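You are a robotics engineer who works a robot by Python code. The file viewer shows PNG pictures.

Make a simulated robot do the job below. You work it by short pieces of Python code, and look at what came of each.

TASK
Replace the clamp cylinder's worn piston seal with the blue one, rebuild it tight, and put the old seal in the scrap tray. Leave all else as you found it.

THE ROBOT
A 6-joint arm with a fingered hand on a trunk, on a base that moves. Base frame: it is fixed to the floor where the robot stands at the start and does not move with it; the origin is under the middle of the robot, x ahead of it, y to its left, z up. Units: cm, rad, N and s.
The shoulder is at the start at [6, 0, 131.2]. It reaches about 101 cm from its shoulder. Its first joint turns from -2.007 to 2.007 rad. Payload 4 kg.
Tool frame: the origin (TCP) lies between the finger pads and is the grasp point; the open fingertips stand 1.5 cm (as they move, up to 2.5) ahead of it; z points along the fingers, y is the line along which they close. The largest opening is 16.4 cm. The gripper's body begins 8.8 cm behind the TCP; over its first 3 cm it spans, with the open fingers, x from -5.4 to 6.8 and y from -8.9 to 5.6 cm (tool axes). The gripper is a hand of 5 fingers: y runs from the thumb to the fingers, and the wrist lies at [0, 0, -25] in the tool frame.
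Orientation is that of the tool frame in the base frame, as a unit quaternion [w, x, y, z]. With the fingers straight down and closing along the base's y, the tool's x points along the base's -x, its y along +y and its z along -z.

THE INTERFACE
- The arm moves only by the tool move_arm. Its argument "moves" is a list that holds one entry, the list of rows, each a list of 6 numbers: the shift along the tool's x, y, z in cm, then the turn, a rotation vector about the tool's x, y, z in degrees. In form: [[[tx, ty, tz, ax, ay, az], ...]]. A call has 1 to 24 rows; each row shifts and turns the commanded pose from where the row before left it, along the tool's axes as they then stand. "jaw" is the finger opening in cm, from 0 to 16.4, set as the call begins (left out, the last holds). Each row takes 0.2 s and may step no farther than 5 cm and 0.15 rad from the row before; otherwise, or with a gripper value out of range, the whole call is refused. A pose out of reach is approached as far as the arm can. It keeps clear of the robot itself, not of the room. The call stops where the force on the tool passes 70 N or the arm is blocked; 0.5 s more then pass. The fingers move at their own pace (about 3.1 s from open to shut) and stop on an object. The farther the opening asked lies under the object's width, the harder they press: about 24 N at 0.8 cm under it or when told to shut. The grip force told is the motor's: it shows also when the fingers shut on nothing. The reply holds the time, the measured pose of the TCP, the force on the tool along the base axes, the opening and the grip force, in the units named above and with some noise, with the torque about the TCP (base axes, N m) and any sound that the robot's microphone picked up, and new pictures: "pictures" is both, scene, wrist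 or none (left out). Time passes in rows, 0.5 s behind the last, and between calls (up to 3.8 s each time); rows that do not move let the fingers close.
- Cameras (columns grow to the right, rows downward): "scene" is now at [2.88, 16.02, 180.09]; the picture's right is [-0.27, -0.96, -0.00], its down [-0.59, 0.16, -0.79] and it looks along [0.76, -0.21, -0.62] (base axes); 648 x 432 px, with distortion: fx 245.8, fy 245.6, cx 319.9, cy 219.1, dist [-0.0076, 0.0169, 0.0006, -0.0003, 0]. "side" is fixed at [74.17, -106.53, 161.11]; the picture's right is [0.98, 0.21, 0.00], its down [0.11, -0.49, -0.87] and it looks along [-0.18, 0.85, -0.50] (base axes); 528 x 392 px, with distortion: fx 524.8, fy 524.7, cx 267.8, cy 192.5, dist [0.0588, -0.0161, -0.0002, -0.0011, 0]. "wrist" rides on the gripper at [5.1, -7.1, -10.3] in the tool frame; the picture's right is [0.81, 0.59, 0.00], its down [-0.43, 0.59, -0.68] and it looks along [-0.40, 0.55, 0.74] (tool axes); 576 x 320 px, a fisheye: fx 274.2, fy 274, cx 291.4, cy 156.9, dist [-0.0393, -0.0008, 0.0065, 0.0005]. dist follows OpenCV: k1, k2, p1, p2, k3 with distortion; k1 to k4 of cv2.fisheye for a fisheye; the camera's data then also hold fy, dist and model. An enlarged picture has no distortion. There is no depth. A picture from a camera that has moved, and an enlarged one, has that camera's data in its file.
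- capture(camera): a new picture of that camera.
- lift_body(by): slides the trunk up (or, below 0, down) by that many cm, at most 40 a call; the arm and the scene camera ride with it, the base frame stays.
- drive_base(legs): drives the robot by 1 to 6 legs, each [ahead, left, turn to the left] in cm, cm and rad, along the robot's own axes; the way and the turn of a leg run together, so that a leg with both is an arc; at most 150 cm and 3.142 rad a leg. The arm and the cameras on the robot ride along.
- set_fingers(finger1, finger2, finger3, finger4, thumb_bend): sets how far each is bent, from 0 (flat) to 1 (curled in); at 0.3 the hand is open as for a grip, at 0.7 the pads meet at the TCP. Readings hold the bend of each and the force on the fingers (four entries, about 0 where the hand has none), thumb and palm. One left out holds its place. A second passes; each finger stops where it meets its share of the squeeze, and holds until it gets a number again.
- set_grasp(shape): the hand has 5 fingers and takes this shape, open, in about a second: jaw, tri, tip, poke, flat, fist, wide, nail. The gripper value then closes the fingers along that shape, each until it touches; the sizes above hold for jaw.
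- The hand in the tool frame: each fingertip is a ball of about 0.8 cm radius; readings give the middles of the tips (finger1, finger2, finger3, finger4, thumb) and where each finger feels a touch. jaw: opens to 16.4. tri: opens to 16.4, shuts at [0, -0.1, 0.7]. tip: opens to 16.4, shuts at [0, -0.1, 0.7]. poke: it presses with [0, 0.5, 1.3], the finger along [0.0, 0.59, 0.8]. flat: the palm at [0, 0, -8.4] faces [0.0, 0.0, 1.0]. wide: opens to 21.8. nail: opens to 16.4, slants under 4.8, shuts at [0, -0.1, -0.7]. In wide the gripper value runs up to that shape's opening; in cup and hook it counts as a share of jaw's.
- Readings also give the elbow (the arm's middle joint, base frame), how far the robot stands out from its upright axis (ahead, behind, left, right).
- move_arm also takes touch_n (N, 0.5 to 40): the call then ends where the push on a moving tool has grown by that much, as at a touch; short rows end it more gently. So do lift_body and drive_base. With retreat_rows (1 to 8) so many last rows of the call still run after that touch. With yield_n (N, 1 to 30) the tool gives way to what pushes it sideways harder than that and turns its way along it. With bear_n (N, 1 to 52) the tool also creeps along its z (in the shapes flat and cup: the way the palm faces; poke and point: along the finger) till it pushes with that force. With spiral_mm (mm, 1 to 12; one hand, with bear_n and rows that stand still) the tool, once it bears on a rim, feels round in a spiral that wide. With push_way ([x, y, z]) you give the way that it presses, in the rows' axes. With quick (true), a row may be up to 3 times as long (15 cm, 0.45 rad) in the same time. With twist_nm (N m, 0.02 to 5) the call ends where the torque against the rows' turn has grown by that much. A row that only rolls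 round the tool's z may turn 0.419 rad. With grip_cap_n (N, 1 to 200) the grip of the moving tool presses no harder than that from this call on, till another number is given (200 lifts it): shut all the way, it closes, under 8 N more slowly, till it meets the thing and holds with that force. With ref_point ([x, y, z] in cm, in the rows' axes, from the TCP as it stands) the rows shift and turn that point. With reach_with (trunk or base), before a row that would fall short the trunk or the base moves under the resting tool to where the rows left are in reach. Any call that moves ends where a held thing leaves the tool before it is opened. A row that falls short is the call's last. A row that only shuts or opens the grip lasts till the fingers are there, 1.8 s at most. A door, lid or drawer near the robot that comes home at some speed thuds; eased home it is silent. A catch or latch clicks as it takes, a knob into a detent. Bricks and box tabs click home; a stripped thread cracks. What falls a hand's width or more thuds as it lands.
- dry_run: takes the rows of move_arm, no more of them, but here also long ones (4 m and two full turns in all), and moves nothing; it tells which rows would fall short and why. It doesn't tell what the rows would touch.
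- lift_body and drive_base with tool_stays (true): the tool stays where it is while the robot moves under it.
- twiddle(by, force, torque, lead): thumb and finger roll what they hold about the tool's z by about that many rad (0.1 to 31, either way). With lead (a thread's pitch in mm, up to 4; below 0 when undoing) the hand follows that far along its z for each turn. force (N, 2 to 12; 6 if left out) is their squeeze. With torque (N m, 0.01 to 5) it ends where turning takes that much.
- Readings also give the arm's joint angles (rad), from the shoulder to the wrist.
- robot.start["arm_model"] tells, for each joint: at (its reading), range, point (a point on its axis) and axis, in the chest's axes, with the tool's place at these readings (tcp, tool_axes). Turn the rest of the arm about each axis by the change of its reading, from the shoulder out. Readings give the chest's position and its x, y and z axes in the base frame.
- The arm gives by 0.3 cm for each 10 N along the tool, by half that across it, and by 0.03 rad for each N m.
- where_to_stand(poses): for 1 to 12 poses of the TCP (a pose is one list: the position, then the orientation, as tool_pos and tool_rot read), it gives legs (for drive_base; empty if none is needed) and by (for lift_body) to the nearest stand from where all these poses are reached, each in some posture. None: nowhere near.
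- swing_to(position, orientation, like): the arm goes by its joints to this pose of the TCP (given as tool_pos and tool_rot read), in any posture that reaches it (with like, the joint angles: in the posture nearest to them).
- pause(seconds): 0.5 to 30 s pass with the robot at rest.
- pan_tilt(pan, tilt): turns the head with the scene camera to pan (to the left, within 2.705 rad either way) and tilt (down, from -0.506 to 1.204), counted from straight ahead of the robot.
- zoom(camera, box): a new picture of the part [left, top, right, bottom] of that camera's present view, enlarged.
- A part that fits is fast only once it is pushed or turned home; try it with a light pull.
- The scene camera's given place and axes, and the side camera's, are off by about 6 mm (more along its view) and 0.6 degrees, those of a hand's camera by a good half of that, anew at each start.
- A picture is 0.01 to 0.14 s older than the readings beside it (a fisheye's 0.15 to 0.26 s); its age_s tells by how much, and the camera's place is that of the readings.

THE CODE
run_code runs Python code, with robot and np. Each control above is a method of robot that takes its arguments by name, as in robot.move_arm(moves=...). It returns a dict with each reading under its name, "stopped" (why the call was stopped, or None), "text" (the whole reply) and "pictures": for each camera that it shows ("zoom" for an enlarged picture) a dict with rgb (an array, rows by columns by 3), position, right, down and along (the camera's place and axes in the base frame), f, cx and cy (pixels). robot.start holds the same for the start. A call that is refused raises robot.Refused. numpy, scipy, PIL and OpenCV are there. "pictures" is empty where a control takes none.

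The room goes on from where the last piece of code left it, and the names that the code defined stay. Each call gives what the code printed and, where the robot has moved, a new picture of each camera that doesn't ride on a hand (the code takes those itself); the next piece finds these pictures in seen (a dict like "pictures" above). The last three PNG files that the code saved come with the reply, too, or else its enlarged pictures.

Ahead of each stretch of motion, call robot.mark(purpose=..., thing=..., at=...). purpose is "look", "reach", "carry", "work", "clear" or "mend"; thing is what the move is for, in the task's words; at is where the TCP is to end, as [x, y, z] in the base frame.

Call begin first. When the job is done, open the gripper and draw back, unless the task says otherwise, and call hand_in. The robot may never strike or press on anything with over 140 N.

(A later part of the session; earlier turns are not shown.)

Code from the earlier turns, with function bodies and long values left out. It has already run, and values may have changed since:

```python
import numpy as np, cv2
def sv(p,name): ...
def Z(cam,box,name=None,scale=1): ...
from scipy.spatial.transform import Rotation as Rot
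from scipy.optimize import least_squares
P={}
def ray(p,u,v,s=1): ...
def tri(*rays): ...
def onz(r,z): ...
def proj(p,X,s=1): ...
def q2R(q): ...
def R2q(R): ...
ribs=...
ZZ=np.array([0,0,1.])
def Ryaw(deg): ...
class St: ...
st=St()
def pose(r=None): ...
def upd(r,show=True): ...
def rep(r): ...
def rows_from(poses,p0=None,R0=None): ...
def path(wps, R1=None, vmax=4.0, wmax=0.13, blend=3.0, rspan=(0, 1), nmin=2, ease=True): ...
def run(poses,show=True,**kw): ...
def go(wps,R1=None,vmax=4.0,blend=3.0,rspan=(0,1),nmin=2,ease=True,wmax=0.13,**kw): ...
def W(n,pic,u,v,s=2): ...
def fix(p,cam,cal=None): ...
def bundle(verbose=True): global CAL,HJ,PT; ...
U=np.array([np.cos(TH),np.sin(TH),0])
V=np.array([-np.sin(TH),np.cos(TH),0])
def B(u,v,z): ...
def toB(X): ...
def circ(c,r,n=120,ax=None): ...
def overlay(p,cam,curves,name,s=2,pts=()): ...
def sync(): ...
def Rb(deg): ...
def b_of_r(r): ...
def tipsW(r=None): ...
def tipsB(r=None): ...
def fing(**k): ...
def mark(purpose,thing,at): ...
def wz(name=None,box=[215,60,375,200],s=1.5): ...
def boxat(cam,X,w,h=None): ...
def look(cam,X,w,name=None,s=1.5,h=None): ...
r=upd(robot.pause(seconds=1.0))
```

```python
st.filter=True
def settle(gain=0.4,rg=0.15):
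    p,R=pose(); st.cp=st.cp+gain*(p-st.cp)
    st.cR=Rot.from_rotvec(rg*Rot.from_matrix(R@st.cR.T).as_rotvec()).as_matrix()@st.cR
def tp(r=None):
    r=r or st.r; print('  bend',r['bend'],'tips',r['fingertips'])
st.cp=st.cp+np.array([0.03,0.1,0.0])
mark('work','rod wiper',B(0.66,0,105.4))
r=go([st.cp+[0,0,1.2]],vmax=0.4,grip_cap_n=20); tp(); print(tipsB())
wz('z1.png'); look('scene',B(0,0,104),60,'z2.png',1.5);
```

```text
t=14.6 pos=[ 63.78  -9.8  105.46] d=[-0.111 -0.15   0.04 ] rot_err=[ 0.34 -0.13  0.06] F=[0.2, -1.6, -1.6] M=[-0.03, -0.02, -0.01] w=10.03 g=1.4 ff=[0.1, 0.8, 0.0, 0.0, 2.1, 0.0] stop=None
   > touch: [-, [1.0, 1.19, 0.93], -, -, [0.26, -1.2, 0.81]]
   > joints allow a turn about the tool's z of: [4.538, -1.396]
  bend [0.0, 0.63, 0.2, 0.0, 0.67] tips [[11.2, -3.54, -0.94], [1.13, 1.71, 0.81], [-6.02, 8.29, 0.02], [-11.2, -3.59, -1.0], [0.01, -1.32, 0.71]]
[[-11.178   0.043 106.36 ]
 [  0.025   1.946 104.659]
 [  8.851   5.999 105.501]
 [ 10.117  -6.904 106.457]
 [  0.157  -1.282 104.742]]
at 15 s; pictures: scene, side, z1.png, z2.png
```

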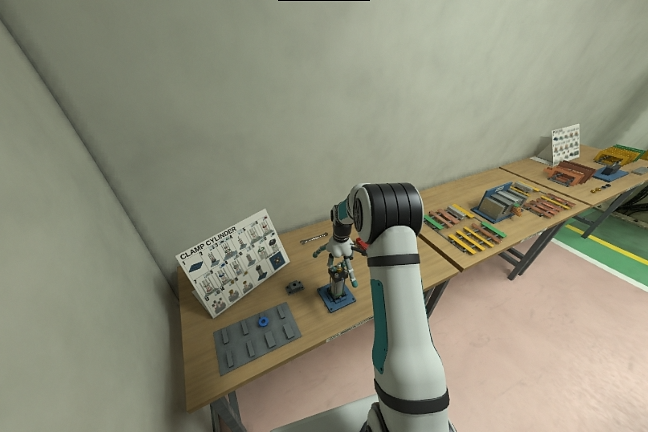

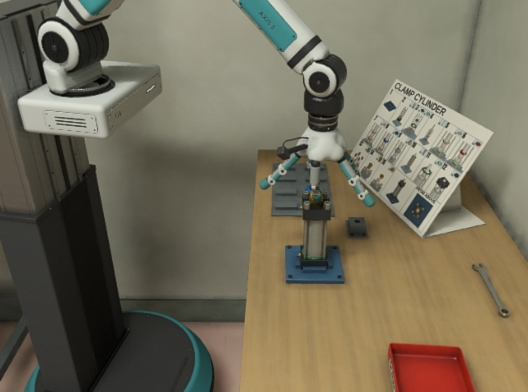

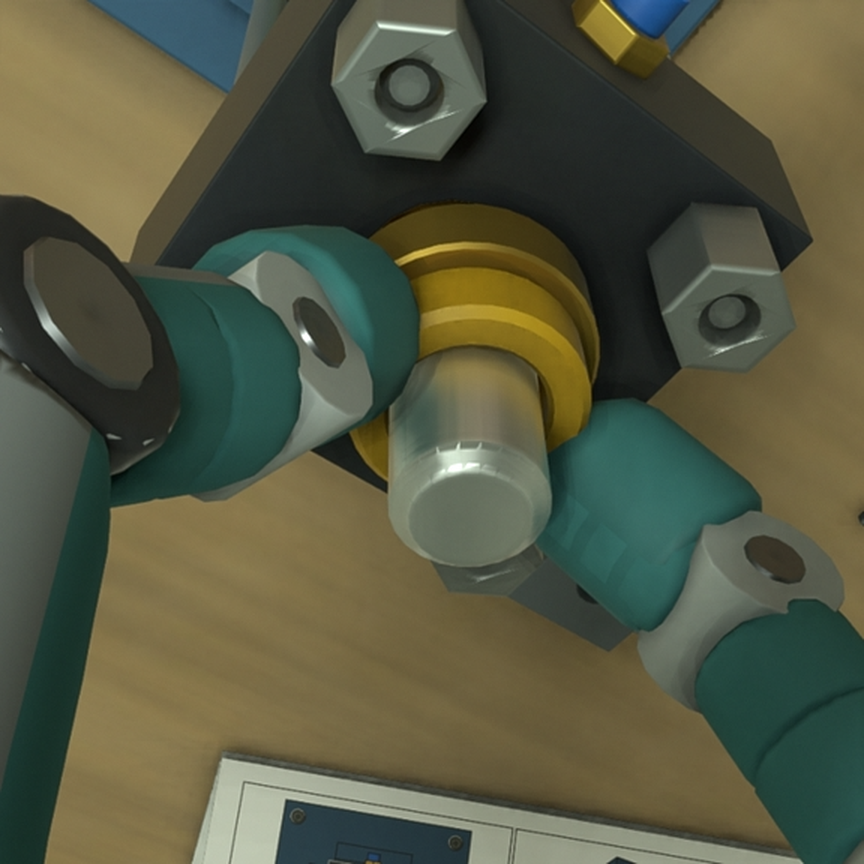

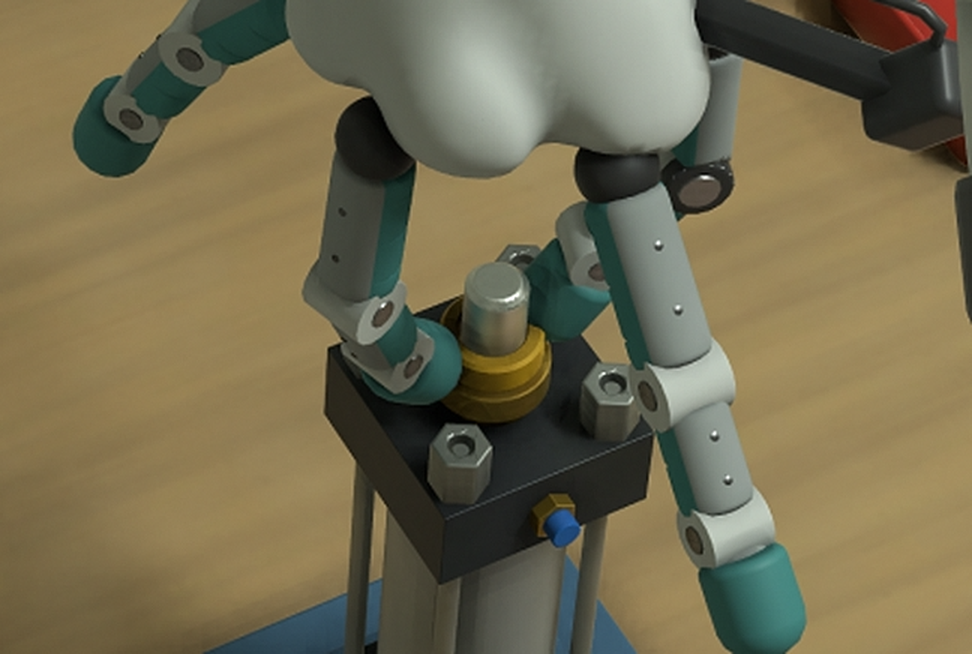

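```python
mark('mend','rod bushing with wiper',B(0.75,0,103.5))
settle()
r=go([st.cp+[0,0,-0.95]],vmax=0.4)
fing(finger2=0.585,thumb_bend=0.585)
settle()
r=go([B(0.75,0,103.1)],vmax=0.3,ease=False,touch_n=2.5); tp(); print(tipsB())
wz('z1.png'); look('scene',B(0,0,104),60,'z2.png',1.5); look('side',B(0,0,103),70,'z3.png',1.5);
```

```text
t=15.7 pos=[ 63.83  -9.74 104.52] d=[-0.017 -0.03   0.034] rot_err=[ 0.29 -0.11  0.05] F=[1.8, -2.1, 2.5] M=[-0.05, -0.03, -0.02] w=10.03 g=1.7 ff=[0.0, 1.2, 0.0, 0.0, 3.3, 0.0] stop=None
   > touch: [-, [1.04, 1.22, 0.75], -, -, [0.16, -1.25, 0.67]]
   > joints allow a turn about the tool's z of: [4.538, -1.396]
t=16.7 pos=[ 63.79  -9.66 104.33] d=[-0.057  0.05  -0.156] rot_err=[ 0.29 -0.11  0.05] F=[0.1, -0.5, 0.3] M=[-0.01, 0.01, -0.03] w=9.83 g=0.2 ff=[0.0, 0.1, 0.0, 0.1, 0.0, 0.1] stop=None
   > mean force: [0.24, -0.47, 0.35]
  bend [0.0, 0.58, 0.2, 0.0, 0.58] tips [[11.2, -3.54, -0.94], [1.97, 2.56, 0.73], [-6.02, 8.29, 0.02], [-11.2, -3.59, -1.0], [-0.01, -3.23, 0.74]]
t=18.0 pos=[ 64.01  -9.66 103.53] d=[0.061 0.072 0.43 ] rot_err=[ 0.48  0.   -0.07] F=[-1.3, 1.8, 7.7] M=[0.17, 0.12, -0.04] w=9.83 g=0.1 ff=[0.0, 0.1, 0.1, 0.1, 0.1, 0.0] stop=None
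   > joints allow a turn about the tool's z of: [4.538, -1.396]
  bend [0.0, 0.58, 0.2, 0.0, 0.58] tips [[11.2, -3.54, -0.94], [1.94, 2.64, 0.57], [-6.02, 8.29, 0.02], [-11.2, -3.59, -1.0], [-0.01, -3.23, 0.74]]
[[-10.924   0.154 104.441]
 [ -0.201   3.175 102.988]
 [  9.116   6.075 103.589]
 [ 10.357  -6.835 104.488]
 [ -0.166  -3.008 102.758]]
at 18 s; pictures: scene, side, z1.png, z2.png, z3.png
```

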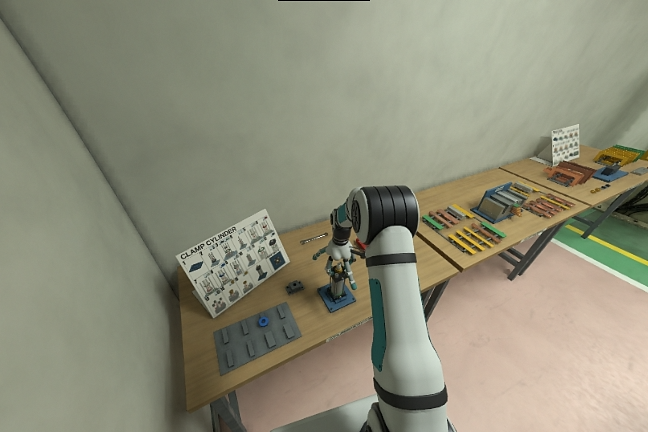

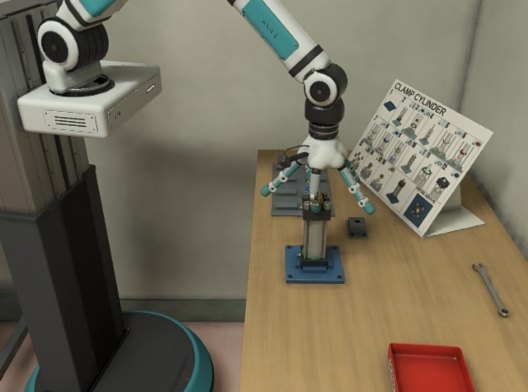

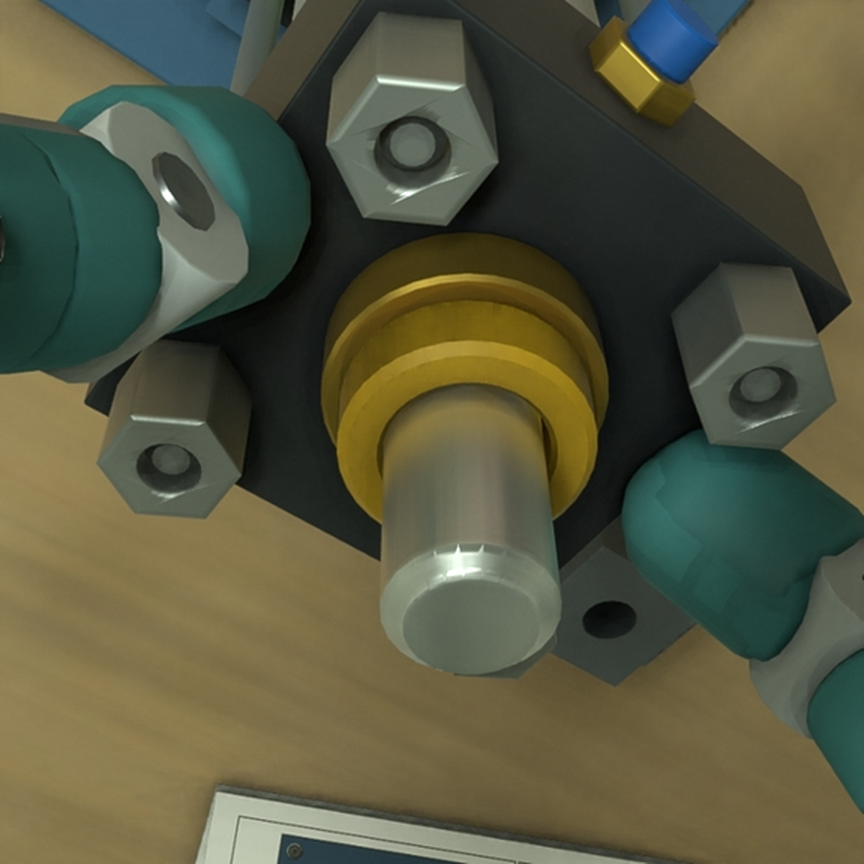

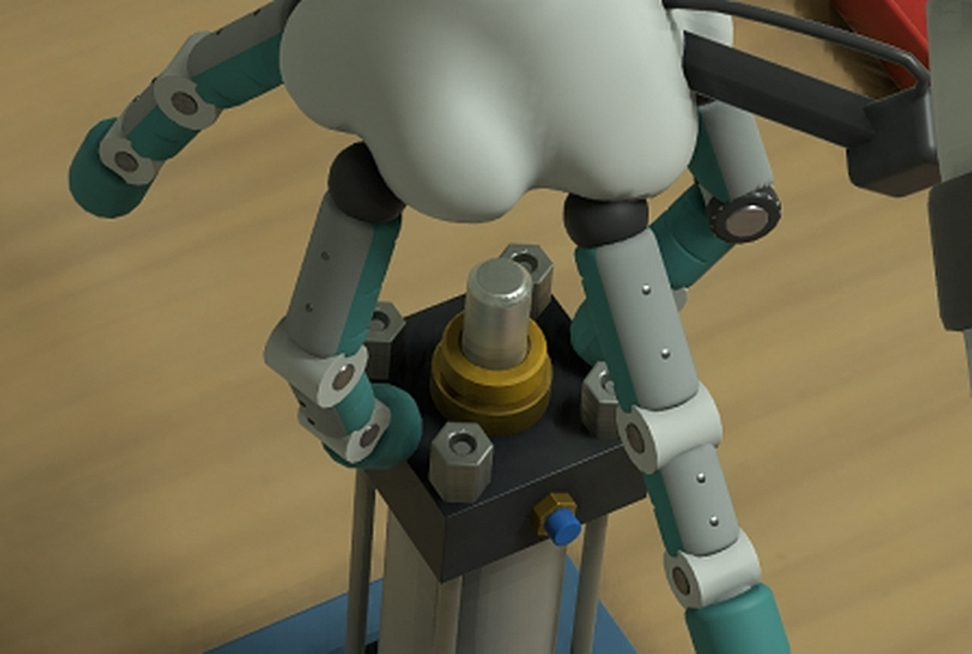

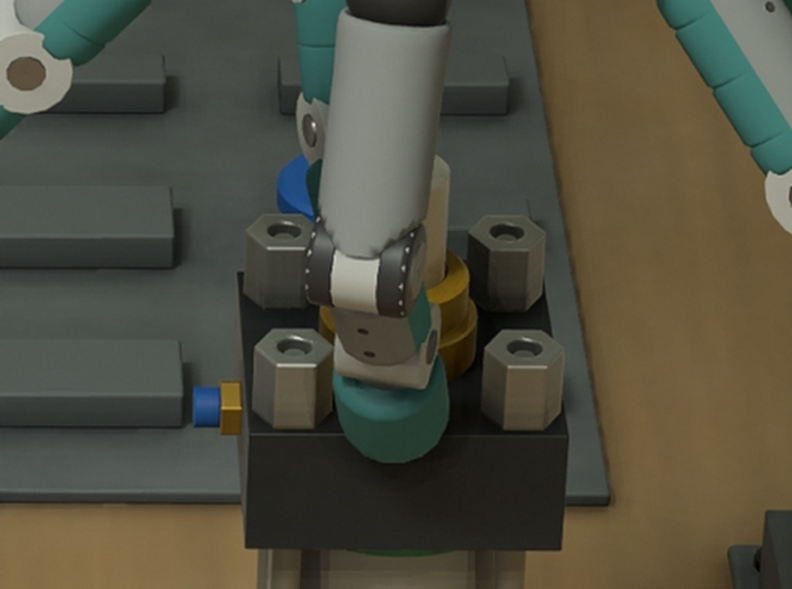

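```python
mark('reach','rod bushing with wiper',B(0.72,0,103.58))
r=go([B(0.70,-0.03,103.58)],nmin=1,grip_cap_n=30)
r=fing(finger2=0.675,thumb_bend=0.665); print(tipsB())
wz('z1.png')
```

```text
t=18.6 pos=[ 63.8   -9.75 103.68] d=[-0.106  0.021  0.1  ] rot_err=[ 0.49  0.12 -0.07] F=[0.4, 1.2, 2.0] M=[0.08, 0.08, 0.0] w=9.83 g=0.0 ff=[0.0, 0.0, 0.1, 0.0, 0.1, 0.0] stop=None
   > joints allow a turn about the tool's z of: [4.538, -1.396]
t=19.9 pos=[ 63.87  -9.65 103.78] d=[-0.036  0.121  0.2  ] rot_err=[0.14 0.02 0.16] F=[-0.1, 2.7, 4.0] M=[0.06, 0.1, -0.03] w=9.94 g=3.0 ff=[0.0, 3.8, 0.1, 0.0, 1.3, 0.0] stop=None
   > mean force: [0.56, -1.65, 7.04]
   > touch: [-, [0.87, 1.09, 0.88], -, -, [0.08, -1.73, 0.91]]
  bend [0.0, 0.65, 0.2, 0.0, 0.65] tips [[11.2, -3.54, -0.94], [0.87, 1.38, 0.75], [-6.02, 8.29, 0.02], [-11.2, -3.59, -1.0], [0.05, -1.87, 0.72]]
[[-11.058   0.15  104.708]
 [  0.283   1.679 103.036]
 [  8.957   6.145 103.792]
 [ 10.251  -6.754 104.763]
 [  0.069  -1.666 103.053]]
at 20 s; pictures: scene, side, z1.png
```

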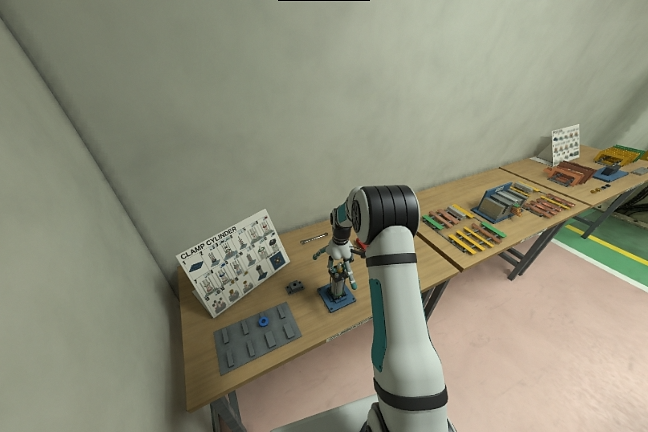

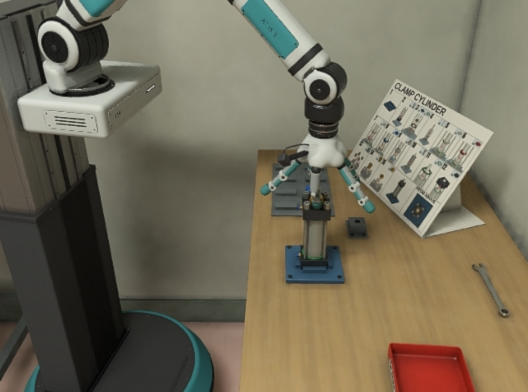

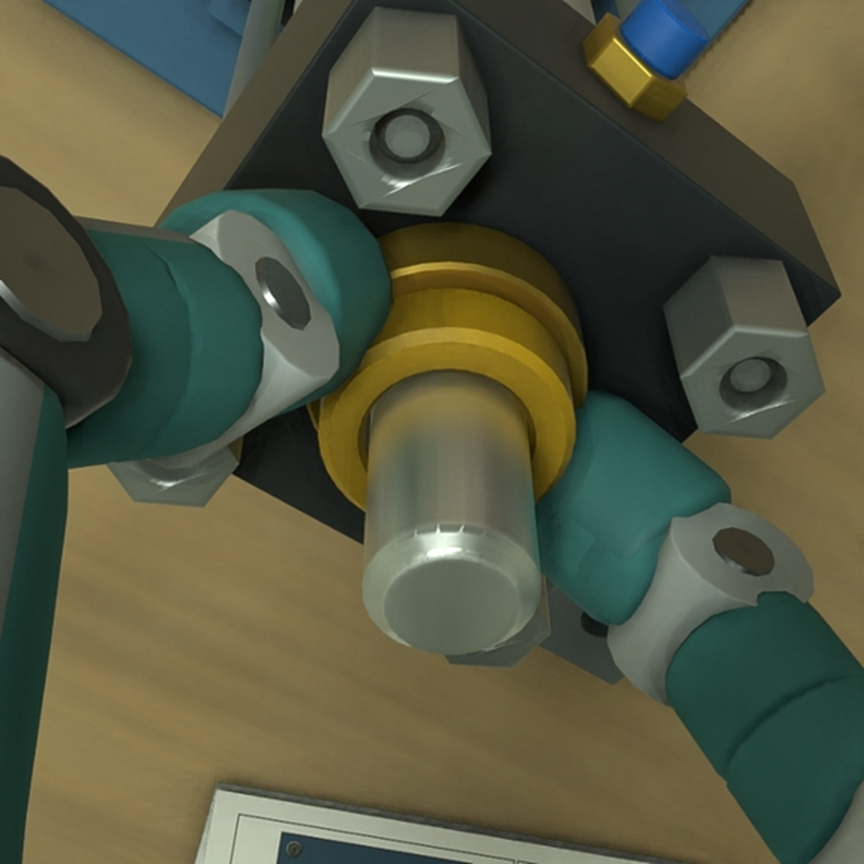

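```python
mark('work','rod bushing with wiper',B(0.7,0,105.2))
r=run([(st.cp,st.cR)]*2+path([st.cp+[0,0,1.6]],vmax=0.45)); tp(); print(tipsB())
wz('z1.png'); look('scene',B(0,0,104),60,'z2.png',1.5); look('side',B(0,0,103),70,'z3.png',1.5);
```

```text
t=22.0 pos=[ 63.83  -9.8  104.77] d=[-0.076 -0.029 -0.41 ] rot_err=[ 0.24 -0.1   0.05] F=[2.4, 1.4, -0.6] M=[0.02, -0.04, -0.01] w=9.89 g=3.8 ff=[0.1, 4.4, 0.0, 0.0, 2.7, 0.1] stop=stopped in row 8: the held thing left the tool; the commanded pose is now the measured one
   > touch: [-, [0.93, 0.49, 0.65], -, -, [0.06, -1.94, 0.47]]
   > joints allow a turn about the tool's z of: [4.538, -1.396]
   > heard: pop
   > stopped in row 8: the held thing left the tool; the commanded pose is now the measured one
  bend [0.0, 0.69, 0.2, 0.0, 0.62] tips [[11.2, -3.54, -0.94], [0.94, 0.65, 0.63], [-6.02, 8.29, 0.02], [-11.2, -3.59, -1.0], [-0.1, -2.24, 0.48]]
[[-11.129   0.033 105.67 ]
 [ -0.072   0.868 104.142]
 [  8.9     5.99  104.811]
 [ 10.166  -6.914 105.767]
 [  0.027  -2.203 104.276]]
at 22 s; pictures: scene, side, z1.png, z2.png, z3.png
```

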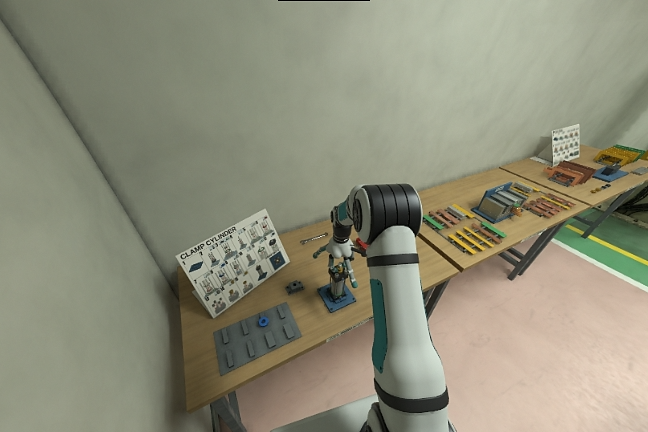

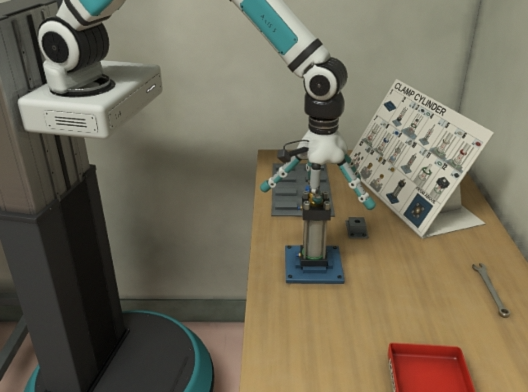

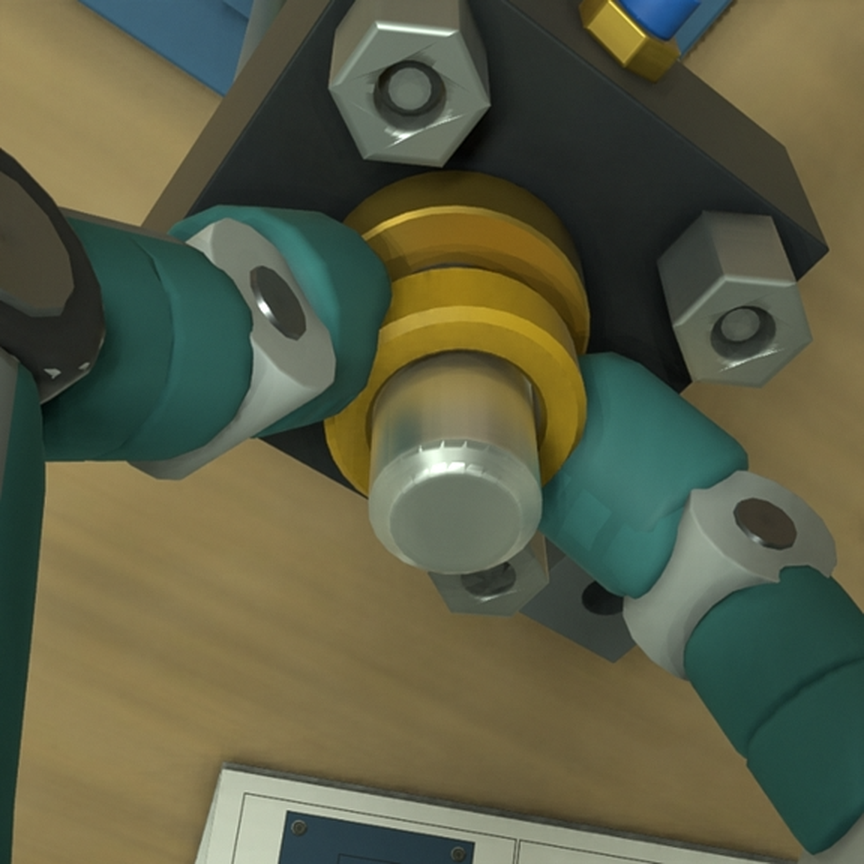

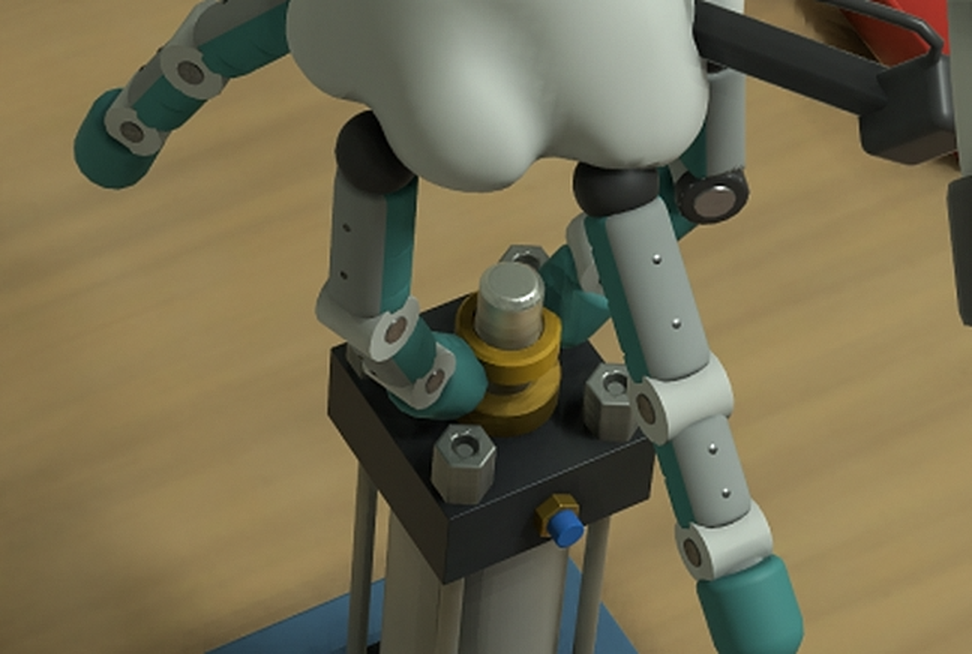

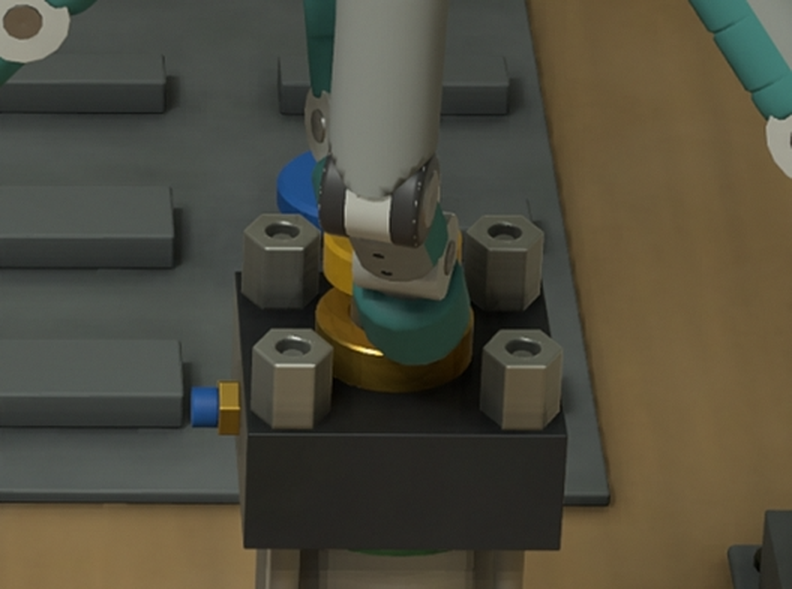

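```python
LAST={}
_Z=Z
def Z(cam,box,name=None,scale=1):
    p=_Z(cam,box,name,scale); p['cam']=cam; p['s']=scale; LAST[cam]=p; return p
from scipy.ndimage import gaussian_filter, map_coordinates
from scipy.optimize import minimize
def fitpts(views,X0,axis=ZZ,fixz=None,sz=None):
    # views: list of (pic, [(r,dz,[(u,v)..])]) ; circle centres X+dz*axis ; returns X
    e1=np.cross(axis,V); e1/=np.linalg.norm(e1); e2=np.cross(axis,e1); a=np.linspace(0,2*np.pi,1441)
    def res(X):
        out=[]
        for p,cs in views:
            q=fix(p,p['cam']); d=(X-q['position'])@q['along']
            for r_,dz,uvs in cs:
                c=proj(q,X+dz*axis+r_*(np.outer(np.cos(a),e1)+np.outer(np.sin(a),e2)),p['s']); cc=c.mean(0)
                for uv in uvs:
                    k=np.linalg.norm(c-uv,axis=1); i=k.argmin(); t=c[(i+1)%1440]-c[i-1]; n=np.array([t[1],-t[0]])/np.linalg.norm(t)
                    out.append((np.array(uv)-c[i])@n/p['s']/q['f']*d/0.02)
        if fixz is not None: out.append((X[2]-fixz)/(sz or 0.01))
        return np.array(out)
    s=least_squares(res,np.array(X0,float),diff_step=1e-5); return s.x,np.round(s.fun*0.02,2)
def toT(X): p,R=pose(); return R.T@(np.array(X)-p)
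pw=wz('z1.png',s=2); ps=look('side',B(0,0,104),70,'z2.png',2); pc=look('scene',B(0,0,104),45,'z3.png',2)
cs=[circ(B(0,0,104.95),1.3),circ(B(0,0,104.15),1.3),circ(B(0,0,105.85),0.8),circ(B(0,0,102.96),1.5)]
T=list(tipsW())
overlay(pw,'wrist',cs,'z1.png',pts=T);overlay(ps,'side',cs,'z2.png',pts=T);overlay(pc,'scene',cs,'z3.png',pts=T)
```

```text
at 22 s; pictures: z1.png, z2.png, z3.png
```

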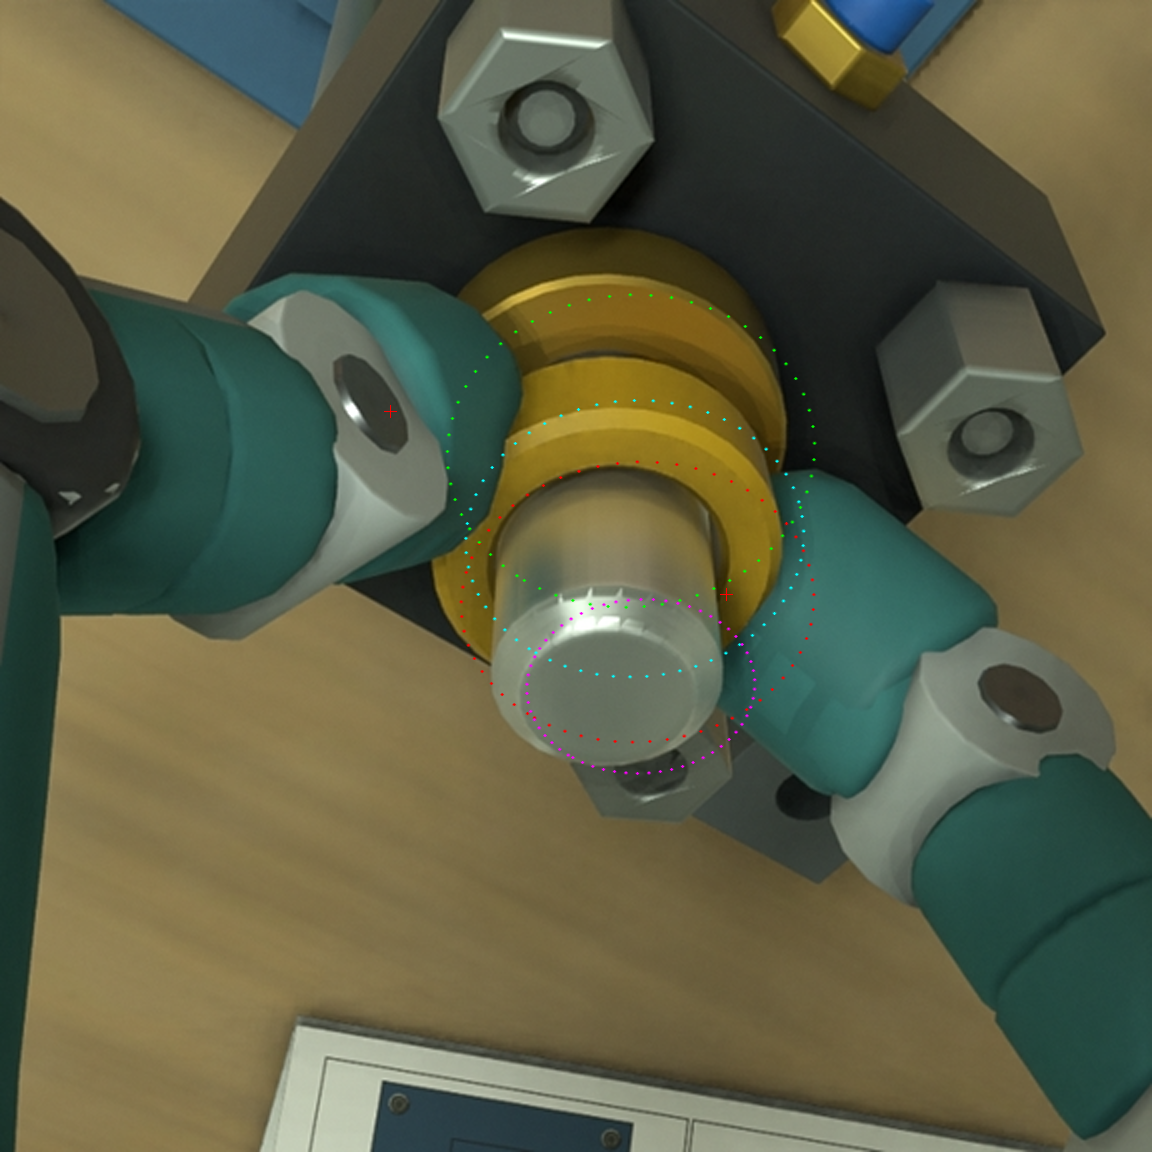

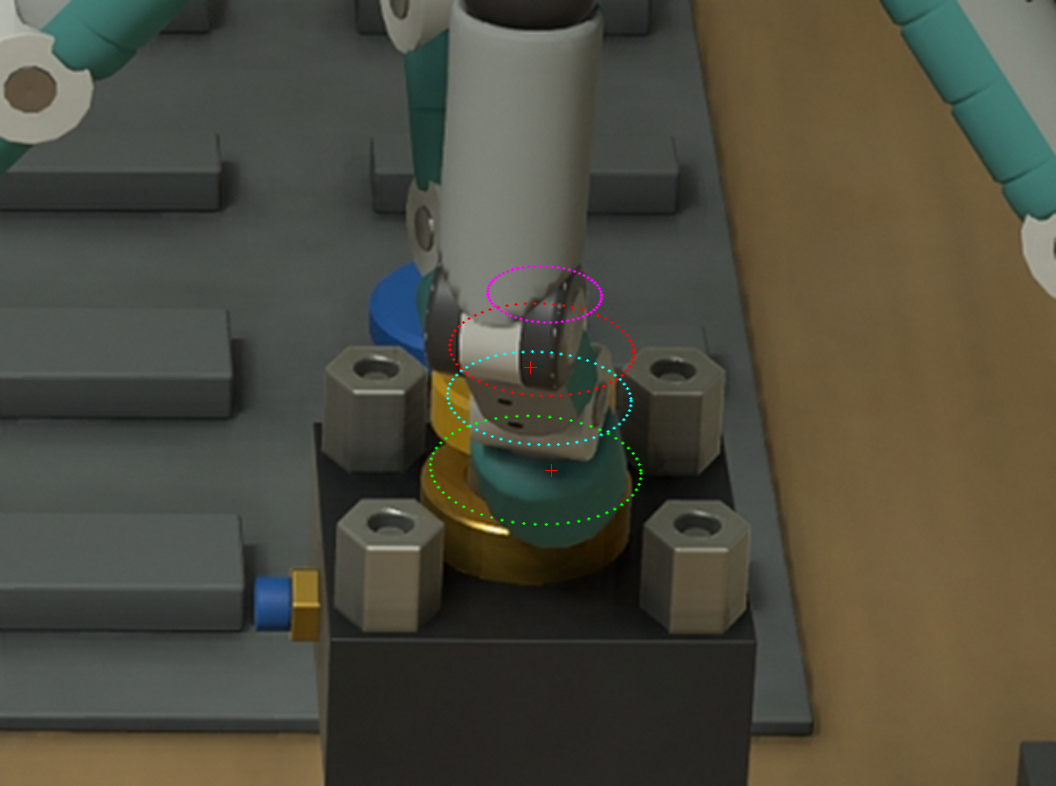

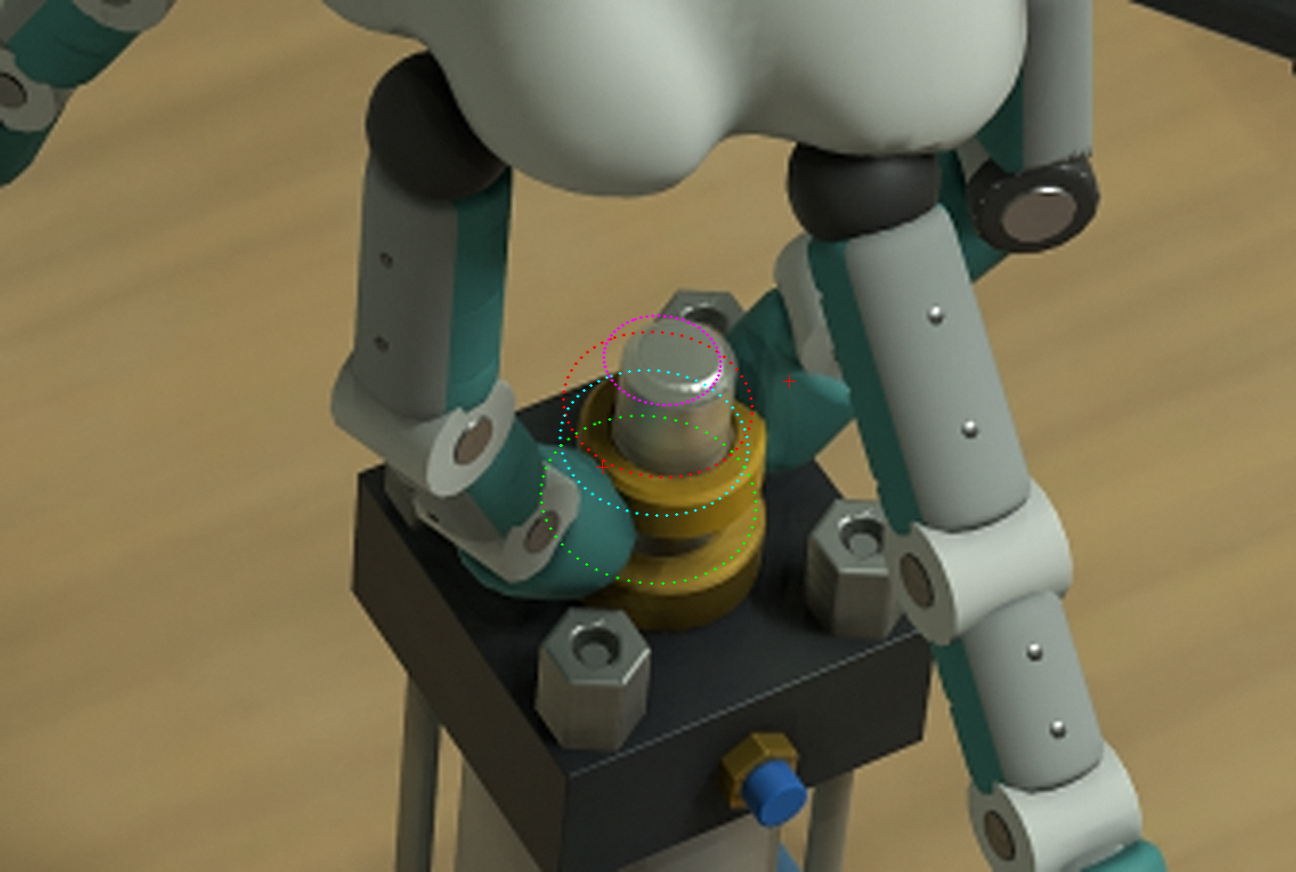

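```python
mark('carry','rod wiper',st.cp+[0.2,0.2,3.6])
p0=st.cp.copy()
r=go([p0+0.22*U+0.2*V+[0,0,0.6],p0+0.25*U+0.22*V+[0,0,3.6]],vmax=0.7,blend=0.3); tp(); print(tipsB())
pw=wz('z1.png',s=2); ps=look('side',B(0,0,106),70,'z2.png',1.5); pc=look('scene',B(0,0,106),45,'z3.png',1.5)
```

```text
t=24.4 pos=[ 64.14  -9.69 108.2 ] d=[ 0.108 -0.155 -0.17 ] rot_err=[ 0.24 -0.1   0.05] F=[-0.3, 0.6, 0.4] M=[0.01, 0.05, -0.04] w=10.02 g=3.1 ff=[0.0, 3.3, 0.0, 0.0, 3.3, 0.0] stop=None
   > touch: [-, [0.91, 1.23, 0.85], -, -, [0.07, -1.23, 0.56]]
   > joints allow a turn about the tool's z of: [4.538, -1.396]
  bend [0.0, 0.64, 0.2, 0.0, 0.66] tips [[11.2, -3.54, -0.94], [0.9, 1.49, 0.85], [-6.02, 8.29, 0.02], [-11.2, -3.59, -1.0], [-0.03, -1.36, 0.53]]
[[-10.804   0.08  109.1  ]
 [  0.551   1.702 107.358]
 [  9.226   6.036 108.241]
 [ 10.492  -6.867 109.197]
 [  0.557  -1.297 107.662]]
at 24 s; pictures: scene, side, z1.png, z2.png, z3.png
```

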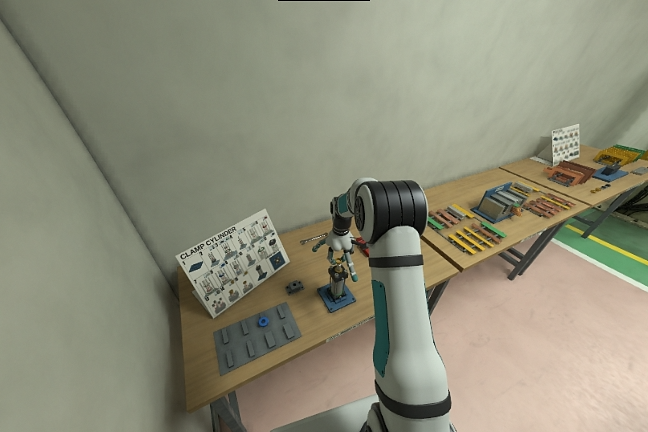

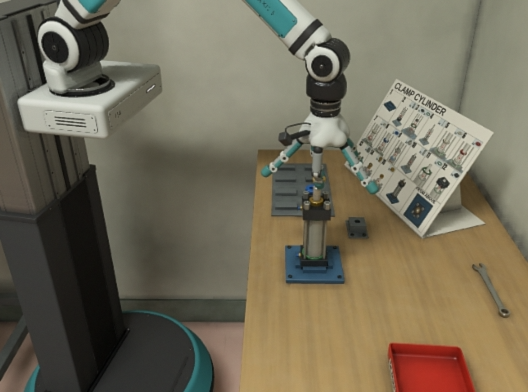

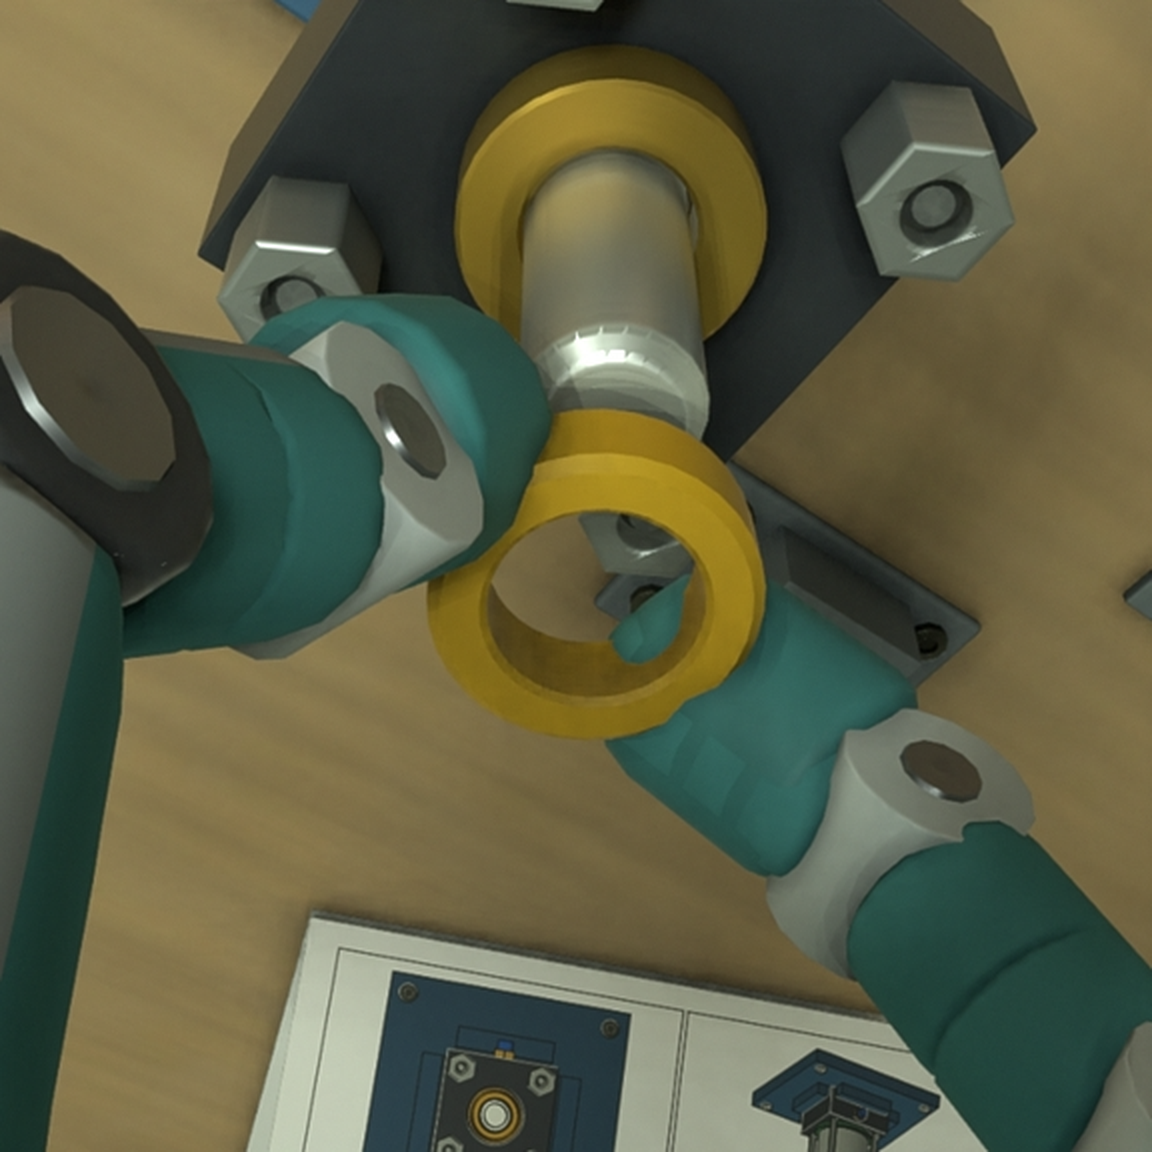

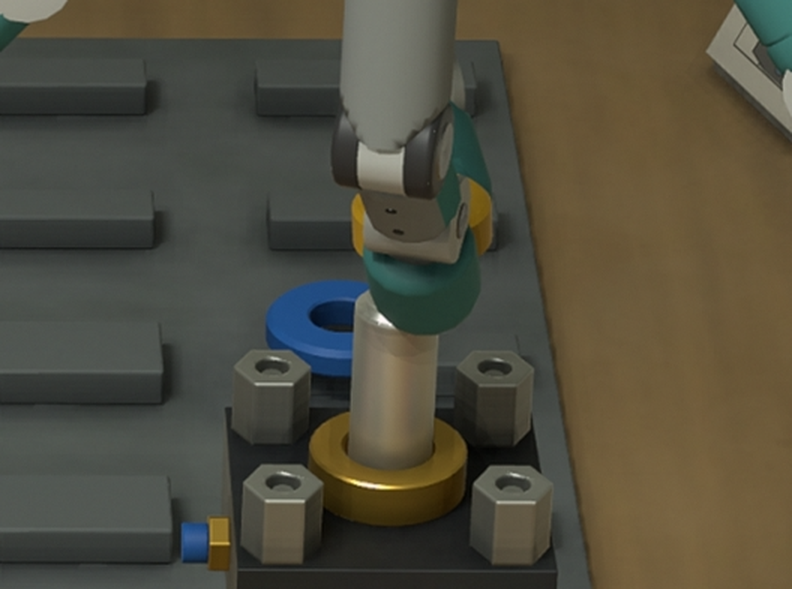

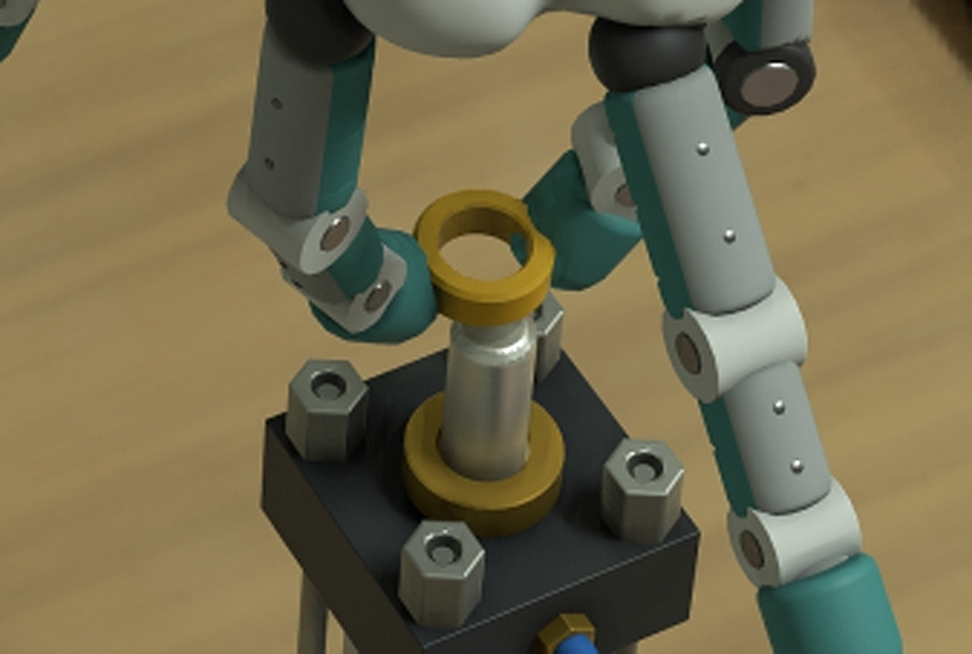

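```python
X,e=fitpts([(pw,[(0.86,0,[(487,600),(600,511),(707,600),(600,697),(515,537),(678,660),(520,670),(680,540)])]),(pc,[(0.86,0,[(438,240),(484,207),(530,243),(484,280)])])],B(0,0,108)); print(toB(X),toT(X),e)
HELD=toT(X-[0,0,0.4])
q=fix(P['scMat'],'scene'); RIB=[]
for rb in ribs:
    c=np.array([onz(ray(q,u,v,2),86.25) for u,v in rb]); RIB.append(c.mean(0)); print(toB(c.mean(0)))
def tcp_for(X,R,held): return np.array(X)-R@held
Rw=Rb(-18); tg=tcp_for(RIB[7]+[0,0,0.4+2.0],Rw,HELD)
mark('carry','rod wiper',tg-[0,0,2])
r=go([st.cp+[0,0,1.5],B(-3,12,109.5),B(-5.4,44,99),tg+[0,0,3],tg],Rw,blend=[1.5,10,10,3],vmax=3.5); tp()
pw=wz('z1.png',s=2); ps=look('side',RIB[7]+[0,0,2],70,'z2.png',1.5); pc=look('scene',RIB[7]+[0,0,2],70,'z3.png',1.5)
```

```text
[  0.574   0.152 108.014] [0.399 0.027 0.186] [-0.01  0.04  0.03 -0.1  -0.   -0.01 -0.07  0.05  0.09  0.1  -0.05 -0.14]
[ 2.825 24.862 86.25 ]
[ 2.748 32.329 86.25 ]
[ 2.802 39.787 86.25 ]
[ 2.815 47.237 86.25 ]
[-6.118 24.851 86.25 ]
[-6.091 32.318 86.25 ]
[-6.128 39.792 86.25 ]
[-6.142 47.227 86.25 ]
t=28.8 pos=[48.14 35.29 89.15] d=[-0.113  0.159 -0.086] rot_err=[ 0.22 -0.13  0.06] F=[0.5, -0.6, -0.4] M=[-0.03, 0.0, 0.01] w=10.04 g=4.9 ff=[0.0, 4.8, 0.0, 0.0, 5.2, 0.0] stop=None
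   > touch: [-, [1.62, 0.92, 0.78], -, -, [0.23, -1.08, 0.57]]
   > joints allow a turn about the tool's z of: [3.665, -2.269]
  bend [0.0, 0.64, 0.2, 0.0, 0.66] tips [[11.2, -3.54, -0.94], [1.61, 1.05, 0.78], [-6.02, 8.29, 0.02], [-11.2, -3.59, -1.0], [-0.03, -1.36, 0.53]]
at 29 s; pictures: scene, side, z1.png, z2.png, z3.png
```

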